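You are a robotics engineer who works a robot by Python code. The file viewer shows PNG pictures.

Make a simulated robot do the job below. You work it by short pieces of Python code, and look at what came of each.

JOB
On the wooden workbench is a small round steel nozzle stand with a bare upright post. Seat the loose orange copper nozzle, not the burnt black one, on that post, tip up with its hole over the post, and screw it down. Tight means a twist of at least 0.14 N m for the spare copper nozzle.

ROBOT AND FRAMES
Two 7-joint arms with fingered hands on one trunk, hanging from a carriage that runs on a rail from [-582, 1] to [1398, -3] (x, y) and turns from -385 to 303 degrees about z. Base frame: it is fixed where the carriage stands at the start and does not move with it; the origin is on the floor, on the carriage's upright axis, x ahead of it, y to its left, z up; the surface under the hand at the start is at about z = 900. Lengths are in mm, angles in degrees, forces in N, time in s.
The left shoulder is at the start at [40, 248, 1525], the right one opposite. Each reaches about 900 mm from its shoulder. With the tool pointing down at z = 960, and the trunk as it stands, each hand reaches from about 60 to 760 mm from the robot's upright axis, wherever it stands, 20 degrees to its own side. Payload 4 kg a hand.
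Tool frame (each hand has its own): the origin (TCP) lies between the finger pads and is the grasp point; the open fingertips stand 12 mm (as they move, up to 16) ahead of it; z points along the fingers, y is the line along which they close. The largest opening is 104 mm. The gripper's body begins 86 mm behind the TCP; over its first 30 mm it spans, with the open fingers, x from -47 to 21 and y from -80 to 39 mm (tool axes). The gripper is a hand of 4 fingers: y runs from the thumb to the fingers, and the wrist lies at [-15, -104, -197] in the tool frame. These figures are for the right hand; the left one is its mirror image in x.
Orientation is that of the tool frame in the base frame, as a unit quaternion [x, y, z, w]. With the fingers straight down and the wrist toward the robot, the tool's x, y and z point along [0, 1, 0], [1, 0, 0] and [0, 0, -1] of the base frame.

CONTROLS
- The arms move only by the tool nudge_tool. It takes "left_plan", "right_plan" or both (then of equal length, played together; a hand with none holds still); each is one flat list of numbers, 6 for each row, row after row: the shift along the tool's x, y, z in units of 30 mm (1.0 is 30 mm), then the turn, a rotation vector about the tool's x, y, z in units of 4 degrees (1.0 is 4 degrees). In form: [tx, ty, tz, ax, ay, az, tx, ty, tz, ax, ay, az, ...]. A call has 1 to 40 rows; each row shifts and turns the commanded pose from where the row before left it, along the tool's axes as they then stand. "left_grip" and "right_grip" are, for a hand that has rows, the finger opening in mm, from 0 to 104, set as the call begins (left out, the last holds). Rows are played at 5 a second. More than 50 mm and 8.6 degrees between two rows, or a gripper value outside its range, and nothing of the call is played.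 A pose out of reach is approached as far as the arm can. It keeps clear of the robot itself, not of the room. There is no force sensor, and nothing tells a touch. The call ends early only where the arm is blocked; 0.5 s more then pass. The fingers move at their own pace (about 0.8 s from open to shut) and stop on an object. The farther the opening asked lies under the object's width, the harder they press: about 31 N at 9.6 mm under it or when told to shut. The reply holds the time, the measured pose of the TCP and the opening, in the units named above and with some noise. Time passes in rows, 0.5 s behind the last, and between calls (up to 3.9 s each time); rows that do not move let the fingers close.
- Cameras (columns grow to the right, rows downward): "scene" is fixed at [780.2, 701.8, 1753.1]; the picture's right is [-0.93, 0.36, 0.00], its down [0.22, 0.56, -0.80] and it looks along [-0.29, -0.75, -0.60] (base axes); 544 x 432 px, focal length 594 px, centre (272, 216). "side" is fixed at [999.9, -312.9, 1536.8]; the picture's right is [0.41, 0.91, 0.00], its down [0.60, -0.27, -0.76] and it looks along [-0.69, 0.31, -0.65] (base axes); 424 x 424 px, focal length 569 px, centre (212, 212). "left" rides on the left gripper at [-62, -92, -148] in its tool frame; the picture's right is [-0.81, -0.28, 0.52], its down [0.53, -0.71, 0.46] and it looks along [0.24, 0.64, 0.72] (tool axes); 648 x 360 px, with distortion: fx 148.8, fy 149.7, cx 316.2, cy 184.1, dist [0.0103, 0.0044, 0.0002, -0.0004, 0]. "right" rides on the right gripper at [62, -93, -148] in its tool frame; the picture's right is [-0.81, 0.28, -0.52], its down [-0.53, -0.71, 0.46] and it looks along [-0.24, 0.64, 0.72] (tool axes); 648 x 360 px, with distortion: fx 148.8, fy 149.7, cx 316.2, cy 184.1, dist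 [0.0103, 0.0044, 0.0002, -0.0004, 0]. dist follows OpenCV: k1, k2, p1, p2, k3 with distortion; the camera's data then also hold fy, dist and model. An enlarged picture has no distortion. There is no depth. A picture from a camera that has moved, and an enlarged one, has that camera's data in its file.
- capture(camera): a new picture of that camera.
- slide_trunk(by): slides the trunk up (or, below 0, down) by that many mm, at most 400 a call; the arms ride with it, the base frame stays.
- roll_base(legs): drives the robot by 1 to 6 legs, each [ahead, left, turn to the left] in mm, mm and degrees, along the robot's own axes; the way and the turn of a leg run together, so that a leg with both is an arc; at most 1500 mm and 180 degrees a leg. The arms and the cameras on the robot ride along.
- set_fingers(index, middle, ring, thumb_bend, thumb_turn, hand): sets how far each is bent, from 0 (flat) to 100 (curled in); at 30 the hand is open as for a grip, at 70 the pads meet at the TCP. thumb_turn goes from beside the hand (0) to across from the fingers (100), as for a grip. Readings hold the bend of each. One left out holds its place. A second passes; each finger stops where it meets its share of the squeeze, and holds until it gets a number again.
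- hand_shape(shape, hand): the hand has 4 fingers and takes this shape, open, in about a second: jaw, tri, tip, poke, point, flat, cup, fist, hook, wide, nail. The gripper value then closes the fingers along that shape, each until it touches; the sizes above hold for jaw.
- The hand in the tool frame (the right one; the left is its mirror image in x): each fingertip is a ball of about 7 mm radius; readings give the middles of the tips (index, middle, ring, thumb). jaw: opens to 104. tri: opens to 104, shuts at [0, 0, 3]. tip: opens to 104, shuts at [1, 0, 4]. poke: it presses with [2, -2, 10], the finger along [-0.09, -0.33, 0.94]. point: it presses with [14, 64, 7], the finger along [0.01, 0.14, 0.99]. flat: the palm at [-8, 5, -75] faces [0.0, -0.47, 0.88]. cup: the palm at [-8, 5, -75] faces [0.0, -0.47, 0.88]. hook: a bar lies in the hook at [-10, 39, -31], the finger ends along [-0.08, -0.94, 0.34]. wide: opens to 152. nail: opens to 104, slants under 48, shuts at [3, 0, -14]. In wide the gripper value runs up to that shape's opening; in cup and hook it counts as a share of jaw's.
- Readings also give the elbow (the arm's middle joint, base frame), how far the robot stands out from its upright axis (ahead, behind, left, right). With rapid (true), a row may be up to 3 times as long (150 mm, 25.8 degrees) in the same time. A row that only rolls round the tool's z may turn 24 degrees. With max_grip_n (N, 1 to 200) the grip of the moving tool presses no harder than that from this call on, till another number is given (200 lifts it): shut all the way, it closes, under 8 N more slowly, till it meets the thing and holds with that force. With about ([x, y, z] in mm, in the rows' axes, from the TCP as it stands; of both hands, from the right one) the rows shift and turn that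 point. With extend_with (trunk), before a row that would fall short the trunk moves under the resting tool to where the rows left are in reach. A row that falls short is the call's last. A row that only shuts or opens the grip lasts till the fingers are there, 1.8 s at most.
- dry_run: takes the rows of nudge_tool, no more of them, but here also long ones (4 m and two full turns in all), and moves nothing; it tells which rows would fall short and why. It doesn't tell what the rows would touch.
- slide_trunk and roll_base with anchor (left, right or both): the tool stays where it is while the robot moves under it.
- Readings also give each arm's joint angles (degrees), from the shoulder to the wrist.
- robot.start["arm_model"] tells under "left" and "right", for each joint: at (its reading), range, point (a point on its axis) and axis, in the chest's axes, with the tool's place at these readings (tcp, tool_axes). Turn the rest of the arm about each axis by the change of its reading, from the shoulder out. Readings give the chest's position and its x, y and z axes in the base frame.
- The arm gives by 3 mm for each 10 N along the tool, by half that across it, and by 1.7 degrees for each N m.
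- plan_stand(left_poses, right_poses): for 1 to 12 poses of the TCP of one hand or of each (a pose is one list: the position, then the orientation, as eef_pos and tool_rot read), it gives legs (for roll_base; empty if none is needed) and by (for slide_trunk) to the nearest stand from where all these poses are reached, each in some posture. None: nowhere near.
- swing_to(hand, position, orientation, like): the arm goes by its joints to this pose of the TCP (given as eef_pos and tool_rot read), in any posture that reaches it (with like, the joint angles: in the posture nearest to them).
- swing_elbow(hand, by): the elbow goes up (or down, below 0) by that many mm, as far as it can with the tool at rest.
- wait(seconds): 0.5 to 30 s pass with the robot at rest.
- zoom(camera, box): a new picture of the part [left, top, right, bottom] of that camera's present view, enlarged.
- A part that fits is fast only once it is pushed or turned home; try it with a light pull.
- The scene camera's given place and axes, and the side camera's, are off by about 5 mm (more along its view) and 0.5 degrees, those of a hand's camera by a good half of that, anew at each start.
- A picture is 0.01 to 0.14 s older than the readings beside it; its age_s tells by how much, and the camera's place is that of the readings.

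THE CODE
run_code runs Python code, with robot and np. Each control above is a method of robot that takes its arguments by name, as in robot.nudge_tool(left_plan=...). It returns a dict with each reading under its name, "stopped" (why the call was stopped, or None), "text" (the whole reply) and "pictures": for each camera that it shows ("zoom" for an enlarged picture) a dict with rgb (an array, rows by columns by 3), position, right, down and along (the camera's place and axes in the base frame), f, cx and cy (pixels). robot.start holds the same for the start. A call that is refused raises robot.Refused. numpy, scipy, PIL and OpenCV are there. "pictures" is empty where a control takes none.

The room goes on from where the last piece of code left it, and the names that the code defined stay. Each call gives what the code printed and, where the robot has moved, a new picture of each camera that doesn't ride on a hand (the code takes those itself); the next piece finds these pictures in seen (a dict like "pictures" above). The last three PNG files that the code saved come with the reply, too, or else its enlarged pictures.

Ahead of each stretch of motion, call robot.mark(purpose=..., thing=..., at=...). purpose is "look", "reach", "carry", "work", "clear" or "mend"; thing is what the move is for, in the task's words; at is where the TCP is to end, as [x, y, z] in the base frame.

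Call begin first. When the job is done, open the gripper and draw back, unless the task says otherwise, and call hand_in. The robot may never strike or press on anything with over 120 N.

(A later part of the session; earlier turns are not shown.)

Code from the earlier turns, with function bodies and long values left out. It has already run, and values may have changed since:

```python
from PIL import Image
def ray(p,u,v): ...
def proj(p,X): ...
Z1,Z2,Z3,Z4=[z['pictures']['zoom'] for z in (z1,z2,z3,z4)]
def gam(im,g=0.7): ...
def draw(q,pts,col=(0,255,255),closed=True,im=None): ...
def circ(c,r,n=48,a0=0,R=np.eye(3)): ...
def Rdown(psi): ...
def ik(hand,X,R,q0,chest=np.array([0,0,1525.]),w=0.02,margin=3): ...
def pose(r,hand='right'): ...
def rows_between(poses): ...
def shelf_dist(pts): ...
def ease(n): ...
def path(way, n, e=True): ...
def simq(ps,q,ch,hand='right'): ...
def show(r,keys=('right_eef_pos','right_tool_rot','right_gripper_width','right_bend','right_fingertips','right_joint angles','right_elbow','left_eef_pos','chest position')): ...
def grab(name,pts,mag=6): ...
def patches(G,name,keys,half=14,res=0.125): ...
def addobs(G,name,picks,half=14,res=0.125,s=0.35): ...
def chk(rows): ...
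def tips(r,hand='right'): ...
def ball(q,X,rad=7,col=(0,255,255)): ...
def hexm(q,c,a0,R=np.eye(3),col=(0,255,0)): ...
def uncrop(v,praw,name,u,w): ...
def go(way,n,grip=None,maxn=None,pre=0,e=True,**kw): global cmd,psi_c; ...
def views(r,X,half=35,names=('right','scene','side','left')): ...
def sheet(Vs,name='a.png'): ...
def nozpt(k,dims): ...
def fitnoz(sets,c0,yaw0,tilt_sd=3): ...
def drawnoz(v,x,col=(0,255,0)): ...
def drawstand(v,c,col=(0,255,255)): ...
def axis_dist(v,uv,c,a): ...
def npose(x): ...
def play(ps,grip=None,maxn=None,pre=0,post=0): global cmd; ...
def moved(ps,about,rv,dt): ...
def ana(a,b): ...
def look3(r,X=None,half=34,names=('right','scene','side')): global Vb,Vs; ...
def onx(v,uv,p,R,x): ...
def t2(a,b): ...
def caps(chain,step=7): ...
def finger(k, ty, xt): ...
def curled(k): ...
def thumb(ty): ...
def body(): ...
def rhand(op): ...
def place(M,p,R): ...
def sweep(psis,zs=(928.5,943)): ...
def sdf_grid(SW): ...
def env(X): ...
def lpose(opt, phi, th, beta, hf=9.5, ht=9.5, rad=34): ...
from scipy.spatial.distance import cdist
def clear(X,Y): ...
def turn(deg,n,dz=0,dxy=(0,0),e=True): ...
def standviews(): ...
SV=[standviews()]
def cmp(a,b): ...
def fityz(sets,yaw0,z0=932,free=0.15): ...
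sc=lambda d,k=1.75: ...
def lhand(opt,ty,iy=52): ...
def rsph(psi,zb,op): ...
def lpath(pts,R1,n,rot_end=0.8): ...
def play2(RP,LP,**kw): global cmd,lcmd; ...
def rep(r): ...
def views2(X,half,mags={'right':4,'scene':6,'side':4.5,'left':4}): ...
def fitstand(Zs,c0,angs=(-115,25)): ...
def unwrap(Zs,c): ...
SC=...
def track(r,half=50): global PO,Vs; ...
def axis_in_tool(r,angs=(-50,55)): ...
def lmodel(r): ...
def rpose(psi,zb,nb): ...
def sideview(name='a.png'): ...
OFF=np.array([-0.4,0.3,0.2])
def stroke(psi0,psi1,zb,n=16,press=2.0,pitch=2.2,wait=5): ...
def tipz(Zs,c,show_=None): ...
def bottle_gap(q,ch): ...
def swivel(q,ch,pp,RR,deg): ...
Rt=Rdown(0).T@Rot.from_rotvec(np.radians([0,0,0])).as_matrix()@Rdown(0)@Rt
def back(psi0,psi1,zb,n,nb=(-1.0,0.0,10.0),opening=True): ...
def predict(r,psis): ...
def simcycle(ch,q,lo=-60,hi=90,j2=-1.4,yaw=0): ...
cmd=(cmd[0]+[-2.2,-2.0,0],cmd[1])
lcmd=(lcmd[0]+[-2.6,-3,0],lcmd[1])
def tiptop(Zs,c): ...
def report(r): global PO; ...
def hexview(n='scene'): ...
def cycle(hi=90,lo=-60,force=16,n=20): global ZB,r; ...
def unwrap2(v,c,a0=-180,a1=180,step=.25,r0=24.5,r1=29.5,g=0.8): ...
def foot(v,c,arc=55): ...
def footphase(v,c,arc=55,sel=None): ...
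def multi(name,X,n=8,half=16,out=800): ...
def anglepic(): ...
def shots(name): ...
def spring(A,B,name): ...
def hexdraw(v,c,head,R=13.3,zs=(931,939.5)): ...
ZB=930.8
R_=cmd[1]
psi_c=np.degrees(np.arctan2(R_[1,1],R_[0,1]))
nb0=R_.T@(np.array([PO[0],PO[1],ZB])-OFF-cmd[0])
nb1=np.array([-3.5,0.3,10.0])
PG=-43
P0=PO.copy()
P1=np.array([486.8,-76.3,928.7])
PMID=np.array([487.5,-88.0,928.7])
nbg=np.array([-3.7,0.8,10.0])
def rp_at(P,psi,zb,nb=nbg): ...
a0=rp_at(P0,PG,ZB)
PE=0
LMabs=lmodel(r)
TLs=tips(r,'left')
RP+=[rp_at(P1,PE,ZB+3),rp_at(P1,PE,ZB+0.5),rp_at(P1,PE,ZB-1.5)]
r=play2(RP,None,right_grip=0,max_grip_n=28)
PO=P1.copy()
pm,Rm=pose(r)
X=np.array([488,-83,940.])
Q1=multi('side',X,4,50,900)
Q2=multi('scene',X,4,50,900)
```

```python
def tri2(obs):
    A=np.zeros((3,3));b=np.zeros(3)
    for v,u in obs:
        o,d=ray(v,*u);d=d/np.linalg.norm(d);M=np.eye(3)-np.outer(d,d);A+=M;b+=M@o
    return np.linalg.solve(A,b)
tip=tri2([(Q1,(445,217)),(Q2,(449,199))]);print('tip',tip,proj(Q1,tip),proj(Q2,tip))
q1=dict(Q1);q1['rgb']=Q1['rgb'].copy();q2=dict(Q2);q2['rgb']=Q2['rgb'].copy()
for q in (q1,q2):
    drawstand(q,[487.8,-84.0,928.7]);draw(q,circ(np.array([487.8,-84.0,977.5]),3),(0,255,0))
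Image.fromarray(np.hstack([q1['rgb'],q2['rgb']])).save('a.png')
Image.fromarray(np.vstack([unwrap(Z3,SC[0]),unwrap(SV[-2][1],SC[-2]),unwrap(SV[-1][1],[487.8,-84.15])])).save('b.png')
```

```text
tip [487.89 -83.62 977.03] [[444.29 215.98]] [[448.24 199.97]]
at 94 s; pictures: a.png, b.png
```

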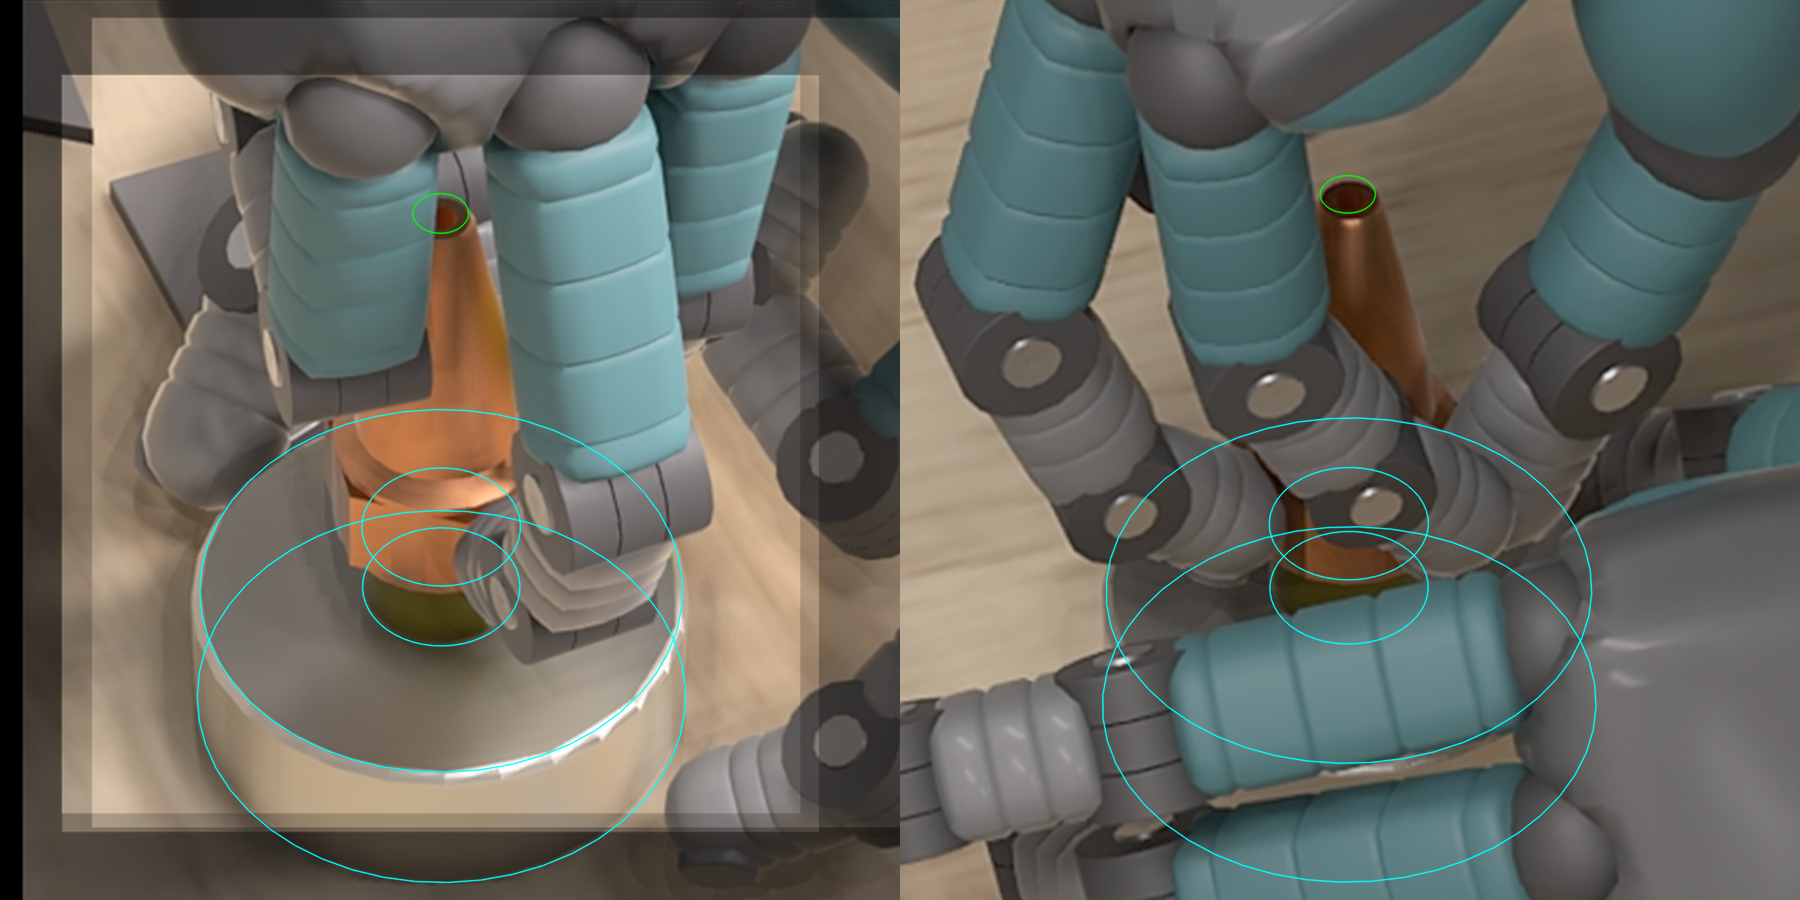

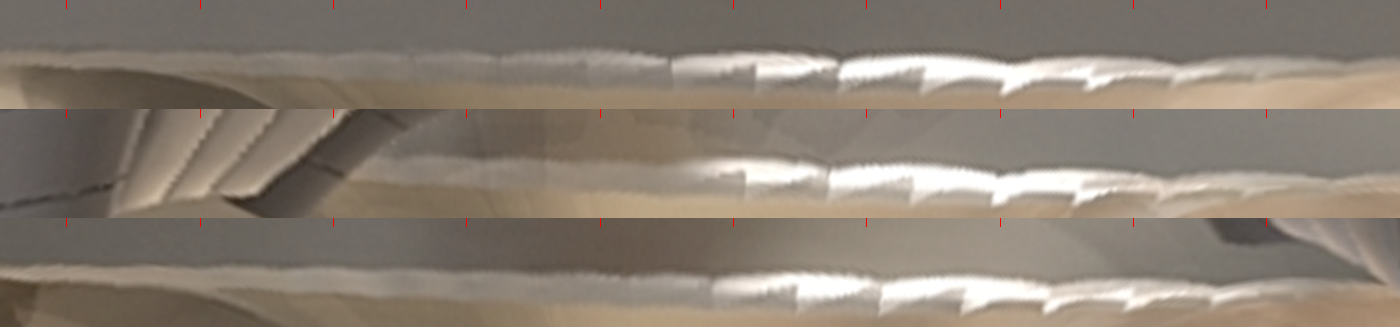

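```python
PO=np.array([487.8,-83.85,928.7]);SC[-1]=np.array([487.85,-84.15])
def rhand2(yi,ym,yt): return np.array(finger('i',yi,9)+finger('m',ym,-9)+curled('r')+thumb(yt)+body())
def lmod2(p,R,ym,yt):
    M=np.array(finger('i',100,11)+finger('m',ym,-12)+curled('r')+thumb(yt)+body());M[:,0]*=-1;return place(M,p,R)
pl,Rl=pose(r,'left');DL=np.array([0.85,-8.4,0])
nbc=np.array([-0.8,0,10.0])
for nm,LM in (('now',lmod2(pl,Rl,40,-41)),('in, open',lmod2(pl+DL,Rl,40,-41)),('in, shut',lmod2(pl+DL,Rl,36,-33))):
    print(nm)
    for ps in (50,30,15,0,-13,-25,-35,-45,-55):
        print('  ',ps,[round(float(clear(place(rhand2(*o),*rp_at(PO,ps,ZB,nbc)),LM)),1) for o in ((17,17,-19),(23,24,-24.5),(26,27.5,-28))])
LM=lmod2(pl+DL,Rl,40,-41);X=LM.copy();X[:,:2]-=PO[:2];print('env',env(X).min())
H=place(rhand2(23,24,-24.5),*rp_at(PO,-13,ZB,nbc));D=cdist(H[:,:3],LM[:,:3])-H[:,3:]-LM[:,3];i,j=np.unravel_index(D.argmin(),D.shape);print(H[i],LM[j])
print('current',clear(place(rhand2(23,24,-24.5),*pose(r)),lmod2(pl,Rl,40,-41)))
a,b=anglepic()
for v in (a,b):
    v['rgb']=gam(np.clip(v['rgb'],0,255)).copy();hexdraw(v,PO,-13.6)
Image.fromarray(np.hstack([a['rgb'],b['rgb']])).save('a.png')
```

```text
now
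   50 [6.9, 4.9, 3.9]
   30 [13.5, 12.2, 11.7]
   15 [16.3, 12.3, 10.1]
   0 [15.4, 10.6, 7.7]
   -13 [15.8, 11.2, 8.1]
   -25 [17.4, 12.8, 9.9]
   -35 [19.3, 15.3, 13.0]
   -45 [20.1, 18.6, 16.8]
   -55 [15.9, 14.5, 13.5]
in, open
   50 [-1.4, -3.4, -4.2]
   30 [5.3, 4.0, 3.5]
   15 [12.4, 10.3, 7.5]
   0 [14.7, 9.6, 6.4]
   -13 [15.5, 10.7, 7.7]
   -25 [16.9, 13.2, 10.3]
   -35 [17.5, 15.5, 13.4]
   -45 [12.2, 11.0, 10.1]
   -55 [8.2, 6.7, 5.7]
in, shut
   50 [-1.4, -3.4, -4.2]
   30 [5.3, 4.0, 3.5]
   15 [10.1, 5.8, 3.4]
   0 [9.9, 5.3, 2.2]
   -13 [10.9, 6.1, 3.1]
   -25 [12.8, 8.8, 6.2]
   -35 [15.1, 11.9, 9.6]
   -45 [12.2, 11.0, 10.1]
   -55 [8.2, 6.7, 5.7]
env 4.729589948280818
[464.24 -77.86 936.6    7.  ] [439.52 -82.35 926.51   9.38]
current 9.458985213461133
at 94 s; pictures: a.png
```

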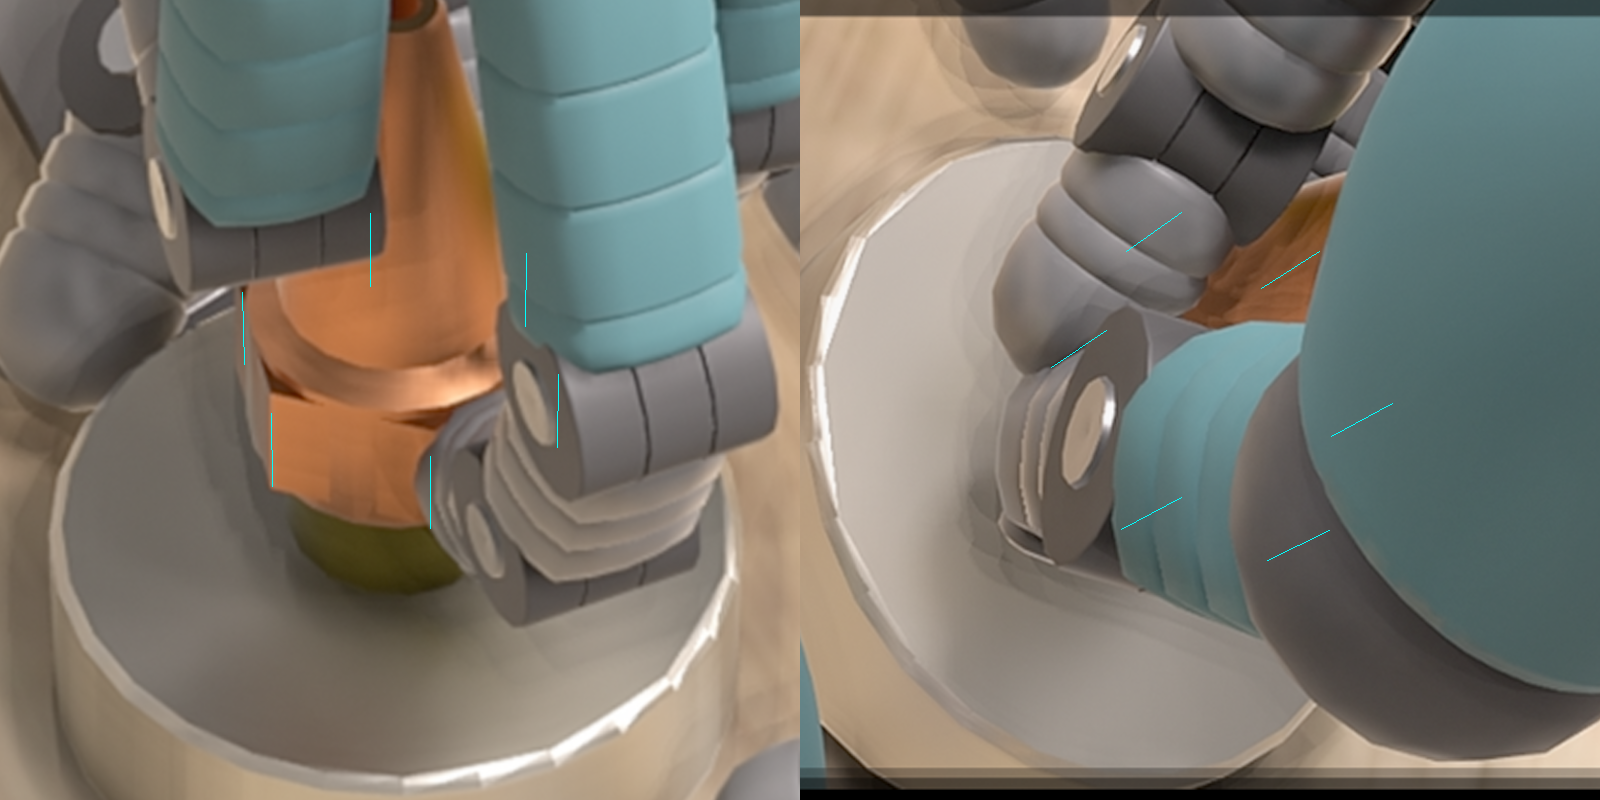

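```python
R_=cmd[1];psi_c=np.degrees(np.arctan2(R_[1,1],R_[0,1]));nb0=R_.T@(np.array([PO[0],PO[1],ZB])-OFF-cmd[0]);print(psi_c,nb0)
PG=-6;nbc=np.array([-0.3,0.0,10.0])
OFF2=np.array([-0.5,1.0,0.5])   # measured minus commanded, unloaded, at about this pose
def rp2(psi,zb,nb=nbc):
    Rr=Rdown(psi)@Rt;return (np.array([PO[0],PO[1],zb])-Rr@np.array(nb)-OFF2,Rr)
tg=rp2(PG,ZB);c0=(cmd[0]+[0,0,1.2],cmd[1])
RP=[(cmd[0]+[0,0,.6],cmd[1]),c0]+[(c0[0]+(tg[0]-c0[0])*t,Rdown(0+(PG-0)*t)@Rt) for t in ease(5)[1:]]
LP=[(lcmd[0]+DL*t,lcmd[1]) for t in ease(7)[1:]]
print(chk(rows_between([cmd]+RP)),RP[-1][0])
robot.mark(purpose='mend',thing='copper nozzle: centre the slipped grip, and hold the nozzle stand',at=[float(x) for x in RP[-1][0]])
r=play2(RP,LP,right_grip=35)
track(r)
robot.mark(purpose='reach',thing='nozzle stand',at=[float(x) for x in LP[-1][0]])
TL=tips(r,'left')-[PO[0],PO[1],900];print('depth',-(TL[1,:2]+TL[3,:2])/2@np.array([-.375,.927]),'lateral',-(TL[1,:2]+TL[3,:2])/2@np.array([.927,.375]))
pm,Rm=pose(r);print('nozzle in tool',Rm.T@(np.array([PO[0],PO[1],ZB])-pm))
```

```text
-0.011120700642339538 [-11.24   1.86   8.47]
(np.float64(2.91814594324355), np.float64(1.488000000000001)) [487.92 -84.6  940.29]
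t 96.8 stopped None
  right [486.8 -83.2 940.7] meas-cmd [-1.12  1.4   0.41] rot err [ 0.32  0.16 -0.32] w 35.2 [56.0, 56.0, 95.0, 56.0, 100.0] [[9.2, 25.7, 4.0], [-8.6, 24.7, 4.7], [-24.5, -6.6, -54.5], [0.1, -25.8, 2.6]]
  left [489.7 -90.9 919.8] meas-cmd [1.09 0.39 0.54] rot err [ 0.01 -0.22 -0.42] w 123.2 [0.0, 45.0, 100.0, 58.0, 98.0] [[-12.3, 94.6, -23.2], [11.3, 39.9, 4.5], [25.2, -9.2, -62.9], [0.6, -40.8, 2.6]]
  psi -6.3 [37.8, 17.7, -52.1, 82.7, 8.2, -70.5, 55.6] [110.1, -323.5, 1124.1] [-135.7, 0.1, 1365.0]
stand [489.6  -86.85]
left tips r,heading,h [(np.float64(40.1), 15, np.float64(13.5)), (np.float64(41.7), -153, np.float64(12.2))]
depth 3.9668767060654178 lateral 0.91545948497513
nozzle in tool [-3.18  2.68  9.96]
at 97 s; pictures: scene, side, c.png, b.png
```

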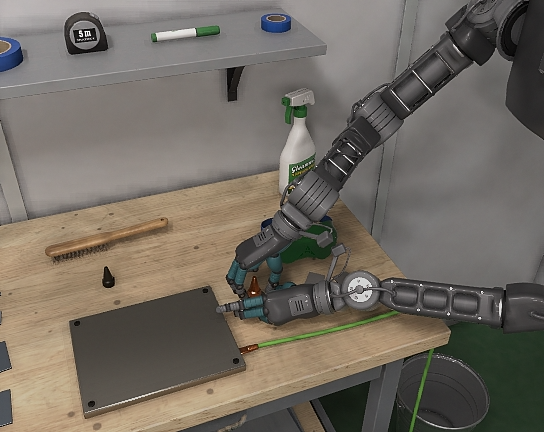

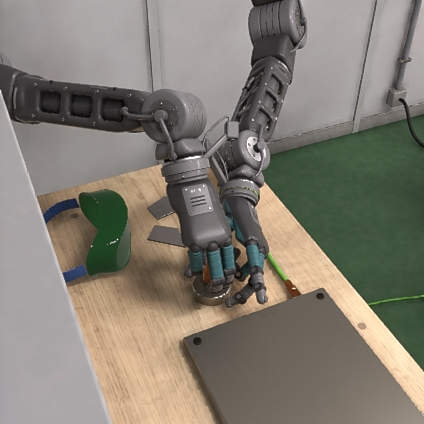

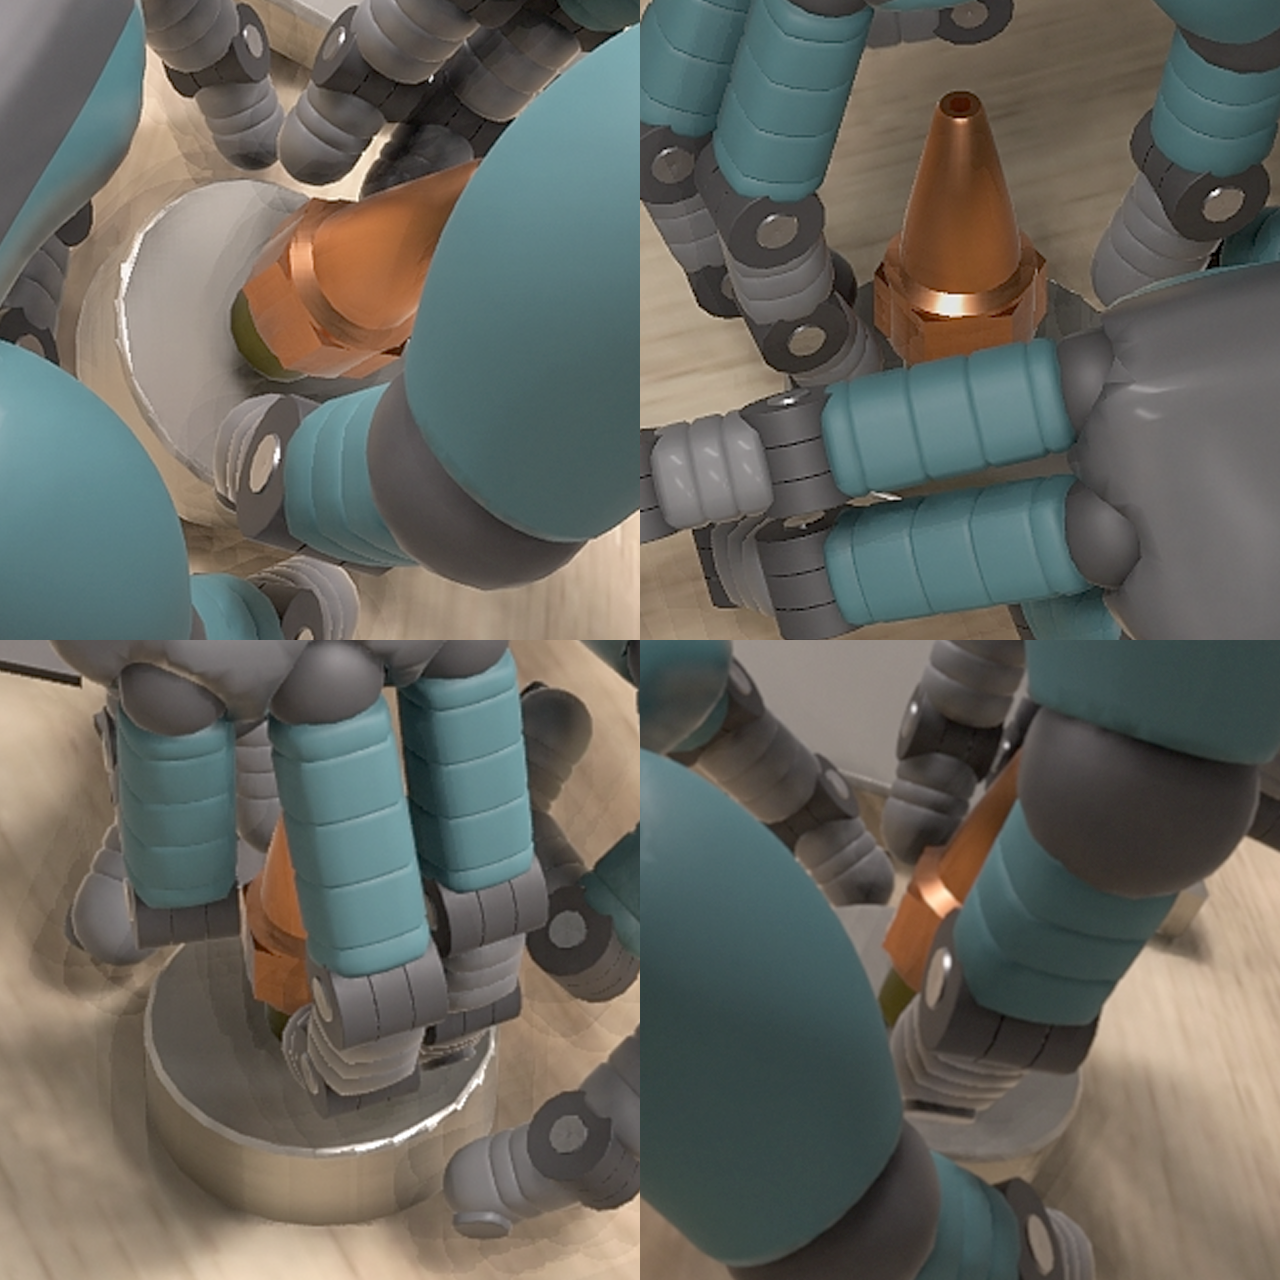

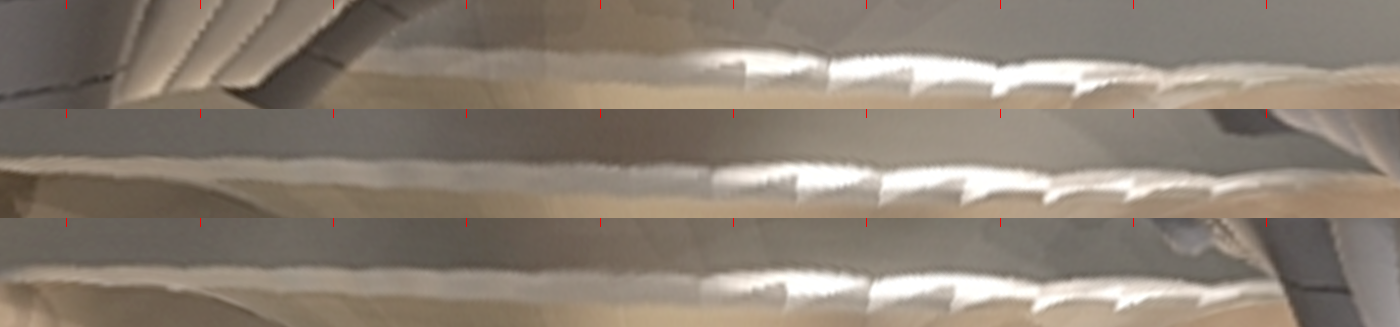

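```python
OFF2=np.array([-0.9,1.2,0.4])
tg=rp2(PG,ZB);DL2=np.array([1.0,-2.0,0])
RP=[(cmd[0]+(tg[0]-cmd[0])*t,tg[1]) for t in (.5,1)];LP=[(lcmd[0]+DL2*t,lcmd[1]) for t in (.5,1)]
robot.mark(purpose='reach',thing='nozzle stand and copper nozzle',at=[float(x) for x in RP[-1][0]])
r=play2(RP,LP)
r=robot.set_fingers(middle=61,thumb_bend=51,hand='left');rep(r)
track(r)
TL=tips(r,'left')-[PO[0],PO[1],900];print('depth',-(TL[1,:2]+TL[3,:2])/2@np.array([-.375,.927]),'lateral',-(TL[1,:2]+TL[3,:2])/2@np.array([.927,.375]))
pm,Rm=pose(r);print('nozzle in tool',Rm.T@(np.array([PO[0],PO[1],ZB])-pm))
```

```text
t 97.5 stopped None
  right [490.  -86.4 941.4] meas-cmd [-0.02  1.1   1.01] rot err [ 0.24  0.09 -0.16] w 35.2 [56.0, 56.0, 95.0, 56.0, 100.0] [[9.2, 25.7, 4.0], [-8.6, 24.7, 4.7], [-24.5, -6.6, -54.5], [0.1, -25.8, 2.6]]
  left [490.3 -92.6 919. ] meas-cmd [ 0.69  0.69 -0.26] rot err [-0.04 -0.2  -0.34] w 123.2 [0.0, 45.0, 100.0, 58.0, 98.0] [[-12.3, 94.6, -23.2], [11.3, 39.9, 4.5], [25.2, -9.2, -62.9], [0.6, -40.8, 2.6]]
  psi -6.2 [38.6, 18.3, -52.9, 82.2, 9.1, -69.9, 56.0] [115.3, -327.7, 1130.1] [-135.5, 0.1, 1365.1]
t 98.6 stopped None
  right [490.  -86.  941.5] meas-cmd [-0.02  1.5   1.11] rot err [ 0.24  0.09 -0.16] w 35.2 [56.0, 56.0, 95.0, 56.0, 100.0] [[9.2, 25.7, 4.0], [-8.6, 24.7, 4.7], [-24.5, -6.6, -54.5], [0.1, -25.8, 2.6]]
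  left [490.  -91.5 922.2] meas-cmd [0.39 1.79 2.94] rot err [-0.08 -0.35 -0.46] w 119.1 [0.0, 53.0, 100.0, 55.0, 99.0] [[-12.3, 94.6, -23.2], [12.2, 28.2, 6.4], [25.2, -9.2, -62.9], [0.3, -37.0, 5.2]]
  psi -6.2 [38.6, 18.3, -52.9, 82.2, 9.1, -69.9, 56.0] [115.3, -327.7, 1130.1] [-135.5, 0.2, 1365.1]
stand [486.5  -88.95]
left tips r,heading,h [(np.float64(32.5), 13, np.float64(12.6)), (np.float64(34.6), -148, np.float64(14.0))]
depth 5.35805346980115 lateral 1.006162190570342
nozzle in tool [-3.16 -3.71 10.52]
at 99 s; pictures: scene, side, c.png, b.png
```

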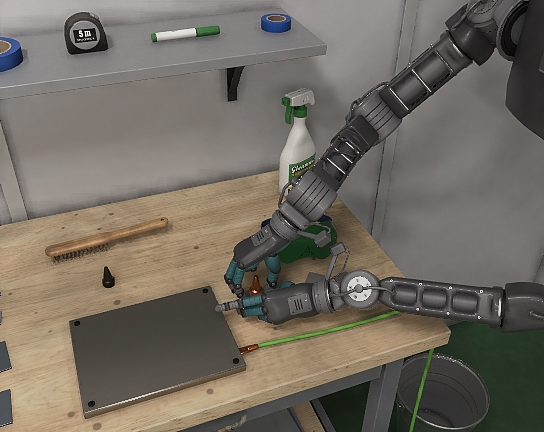

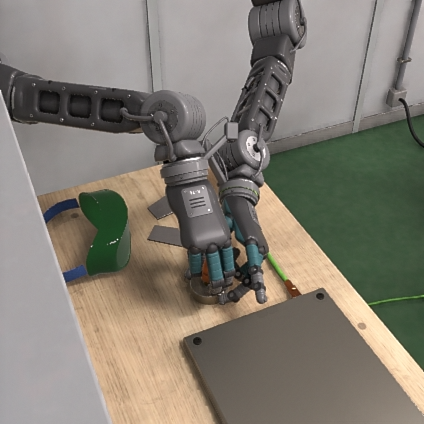

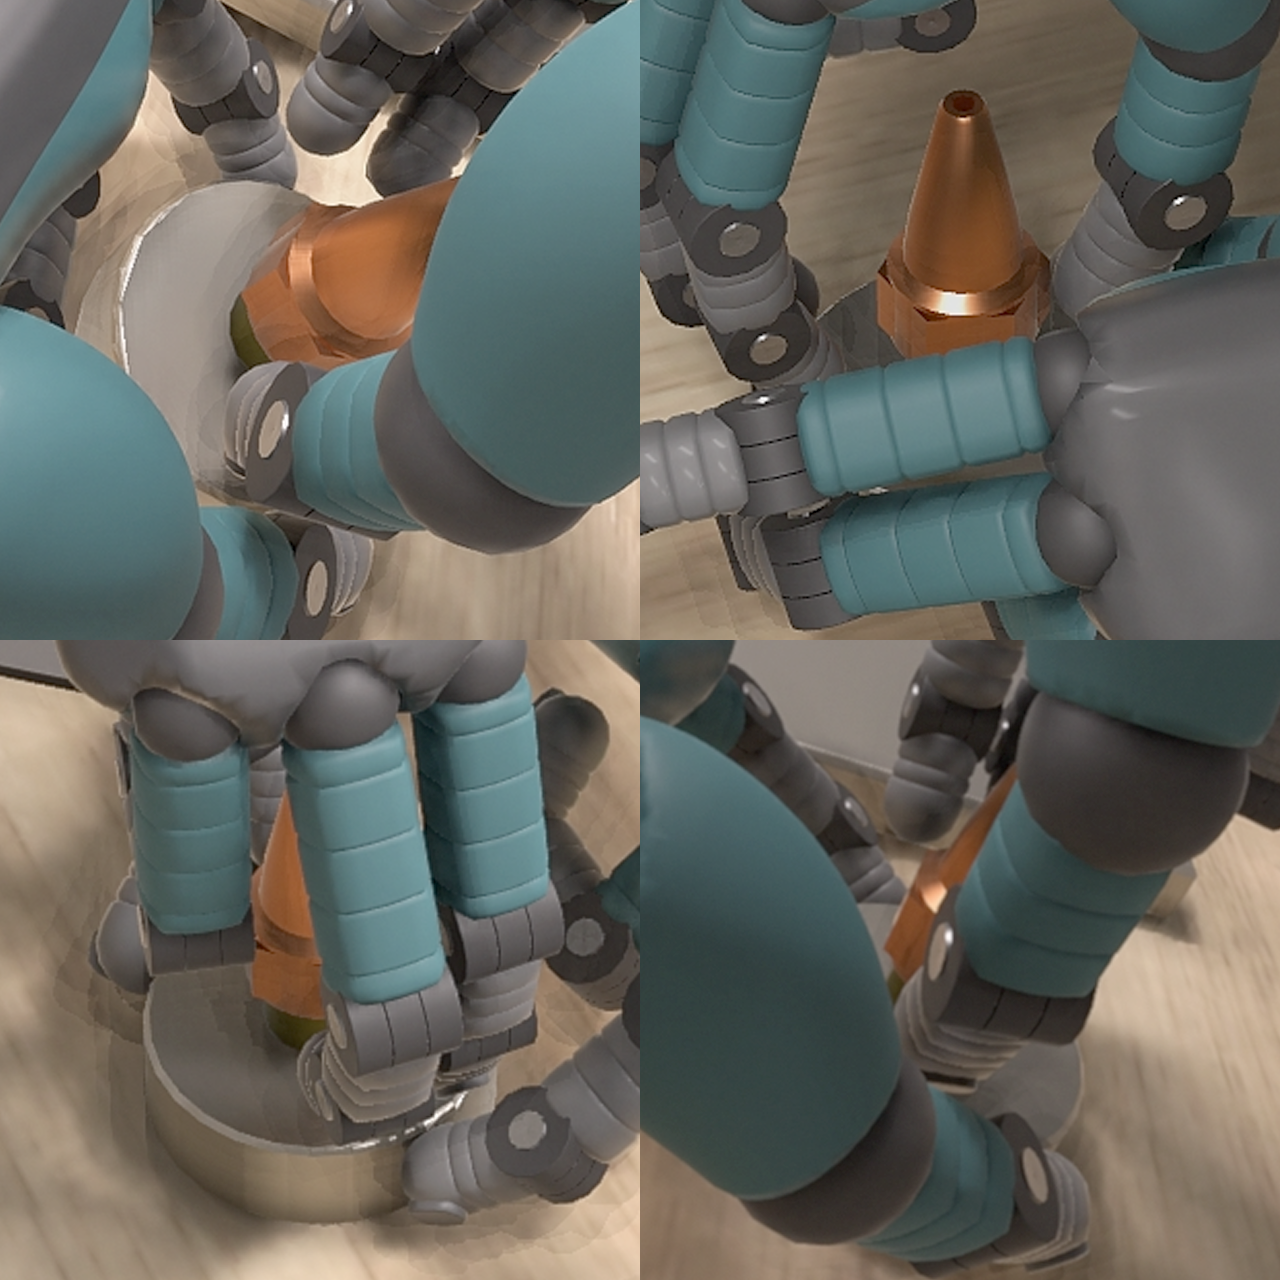

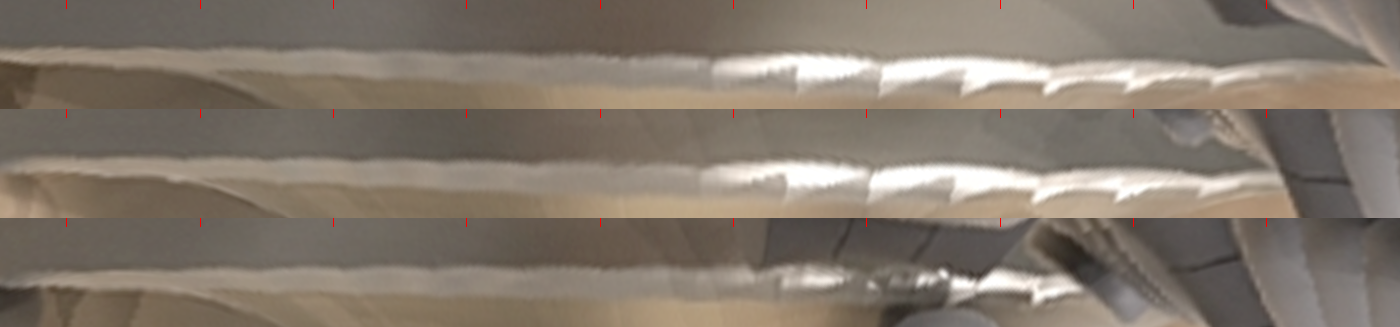

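```python
c=fitstand(SV[-1][1],np.array([486.,-89.]),angs=(-115,-20));print(c);SC[-1]=c
PO=np.array([c[0]-.1,c[1]+.3,928.7]);OFF2=np.array([-0.5,1.3,0.8])
tg=rp2(PG,ZB)
RP=[(cmd[0]+(tg[0]-cmd[0])*t,tg[1]) for t in (.6,1)]
robot.mark(purpose='reach',thing='copper nozzle',at=[float(x) for x in RP[-1][0]])
r=play2(RP,None)
pm,Rm=pose(r);print('nozzle in tool',Rm.T@(np.array([PO[0],PO[1],ZB])-pm))
A0={n:shots(n) for n in ('right',)}
RP=[tg]*3+[rp2(PG,ZB-1.5),rp2(PG,ZB-3.0)]
robot.mark(purpose='work',thing='copper nozzle: grip and tighten',at=[float(x) for x in RP[-1][0]])
r=play2(RP,None,right_grip=0,max_grip_n=25)
track(r)
pm,Rm=pose(r);print('nozzle in tool',Rm.T@(np.array([PO[0],PO[1],ZB])-pm))
```

```text
[486.3 -89. ]
t 99.5 stopped None
  right [485.9 -89.  941.2] meas-cmd [-0.42  0.75  1.21] rot err [ 0.24  0.09 -0.16] w 35.2 [56.0, 56.0, 95.0, 56.0, 100.0] [[9.2, 25.7, 4.0], [-8.6, 24.7, 4.7], [-24.5, -6.6, -54.5], [0.1, -25.8, 2.6]]
  left [489.9 -91.7 922.2] meas-cmd [0.29 1.59 2.94] rot err [-0.08 -0.35 -0.46] w 118.9 [0.0, 52.0, 100.0, 55.0, 99.0] [[-12.3, 94.6, -23.2], [12.2, 28.2, 6.4], [25.2, -9.2, -62.9], [0.3, -37.0, 5.2]]
  psi -6.2 [38.0, 18.9, -52.8, 83.3, 9.0, -70.2, 56.2] [110.6, -329.8, 1129.8] [-135.4, 0.2, 1365.1]
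nozzle in tool [ 0.19 -0.14 10.41]
t 101.5 stopped None
  right [486.3 -88.5 940.2] meas-cmd [-0.02  1.25  3.21] rot err [ 0.31  0.   -0.16] w 13.2 [66.0, 65.0, 100.0, 62.0, 100.0] [[9.0, 11.4, 4.1], [-7.7, 13.5, 3.7], [-25.0, -5.3, -64.9], [0.3, -16.4, 1.6]]
  left [489.9 -91.8 922.2] meas-cmd [0.29 1.49 2.94] rot err [-0.08 -0.35 -0.46] w 118.8 [0.0, 52.0, 100.0, 55.0, 99.0] [[-12.3, 94.6, -23.2], [12.2, 28.2, 6.4], [25.2, -9.2, -62.9], [1.0, -35.6, 5.0]]
  psi -6.2 [37.9, 18.9, -52.8, 83.3, 8.9, -70.0, 56.2] [110.3, -331.8, 1127.9] [-135.3, 0.2, 1365.1]
stand [485.9 -89. ]
left tips r,heading,h [(np.float64(32.9), 13, np.float64(12.6)), (np.float64(32.8), -148, np.float64(13.7))]
nozzle in tool [-0.39 -0.85  9.37]
at 102 s; pictures: scene, side, c.png, b.png
```

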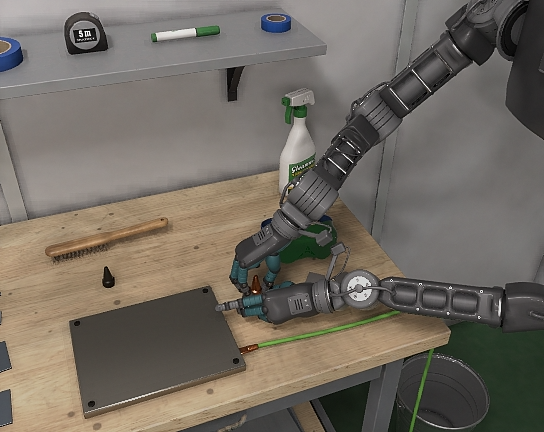

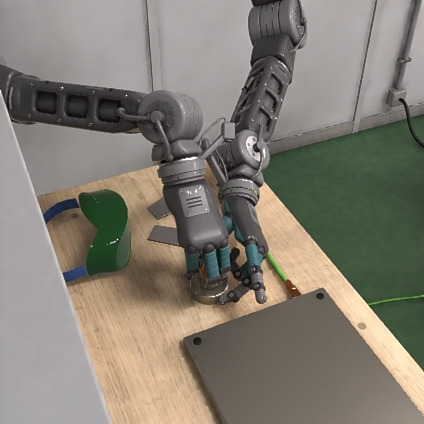

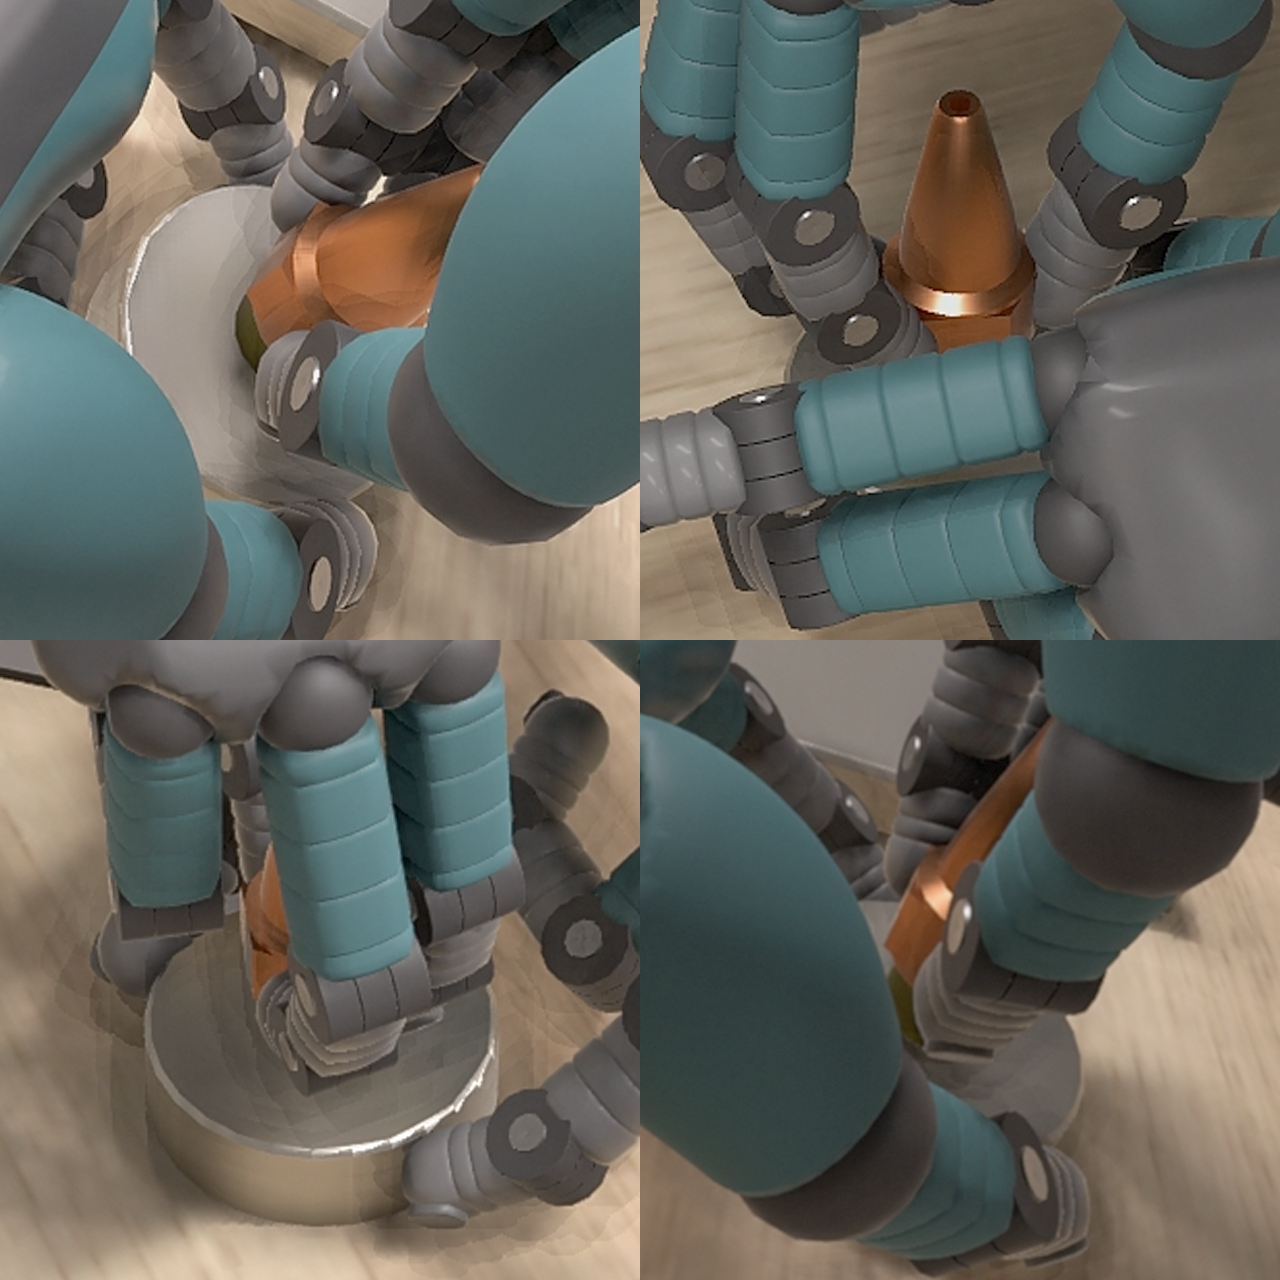

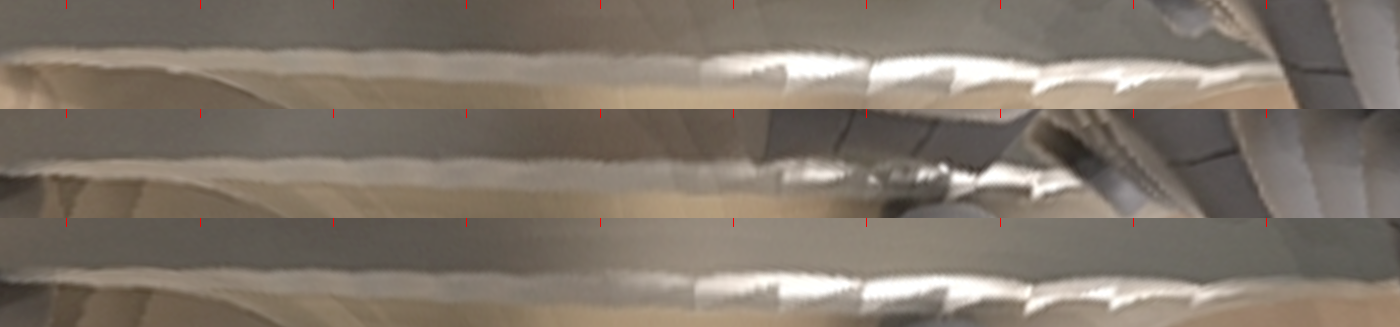

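```python
r_before=r;A1={n:shots(n) for n in ('right','left')}
PO_t=PO.copy();PO=np.array([486.0,-88.7,928.7])
l=np.linspace(0,1,14)[1:];ts=0.75*l+0.25*l*l*(3-2*l)
RP=[rp2(PG-34*t,ZB-3.0-min(1,t*3)*2.0) for t in ts]
robot.mark(purpose='work',thing='copper nozzle: tighten',at=[float(x) for x in RP[-1][0]])
r=play2(RP,None);r_loaded=r
B1={n:shots(n) for n in ('right','left')}
track(r)
pm,Rm=pose(r);print('nozzle in tool',Rm.T@(np.array([PO[0],PO[1],ZB])-pm))
a,b=anglepic()
for v in (a,b):
    v['rgb']=gam(np.clip(v['rgb'],0,255)).copy()
Image.fromarray(np.hstack([a['rgb'],b['rgb']])).save('a.png')
```

```text
t 104.4 stopped None
  right [484.4 -90.4 938.9] meas-cmd [-1.92 -0.82  3.91] rot err [ 0.21 -0.04  0.06] w 11.2 [65.0, 70.0, 100.0, 62.0, 100.0] [[11.4, 12.8, 3.8], [-9.7, 9.2, 2.6], [-25.0, -3.8, -65.0], [-2.0, -13.7, 1.2]]
  left [490.5 -92.1 921.6] meas-cmd [0.89 1.19 2.34] rot err [-0.13 -0.37 -0.65] w 117.6 [0.0, 51.0, 100.0, 55.0, 100.0] [[-12.3, 94.6, -23.2], [12.4, 29.3, 7.6], [25.2, -9.2, -62.9], [1.1, -35.1, 4.4]]
  psi -40.0 [38.6, 6.3, -49.2, 72.7, -6.7, -89.5, 81.9] [120.8, -259.5, 1122.6] [-137.0, -0.3, 1364.7]
stand [487.35 -88.7 ]
left tips r,heading,h [(np.float64(33.3), 10, np.float64(11.3)), (np.float64(33.2), -149, np.float64(13.4))]
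nozzle in tool [3.26 0.58 8.17]
at 104 s; pictures: scene, side, c.png, b.png, a.png
```

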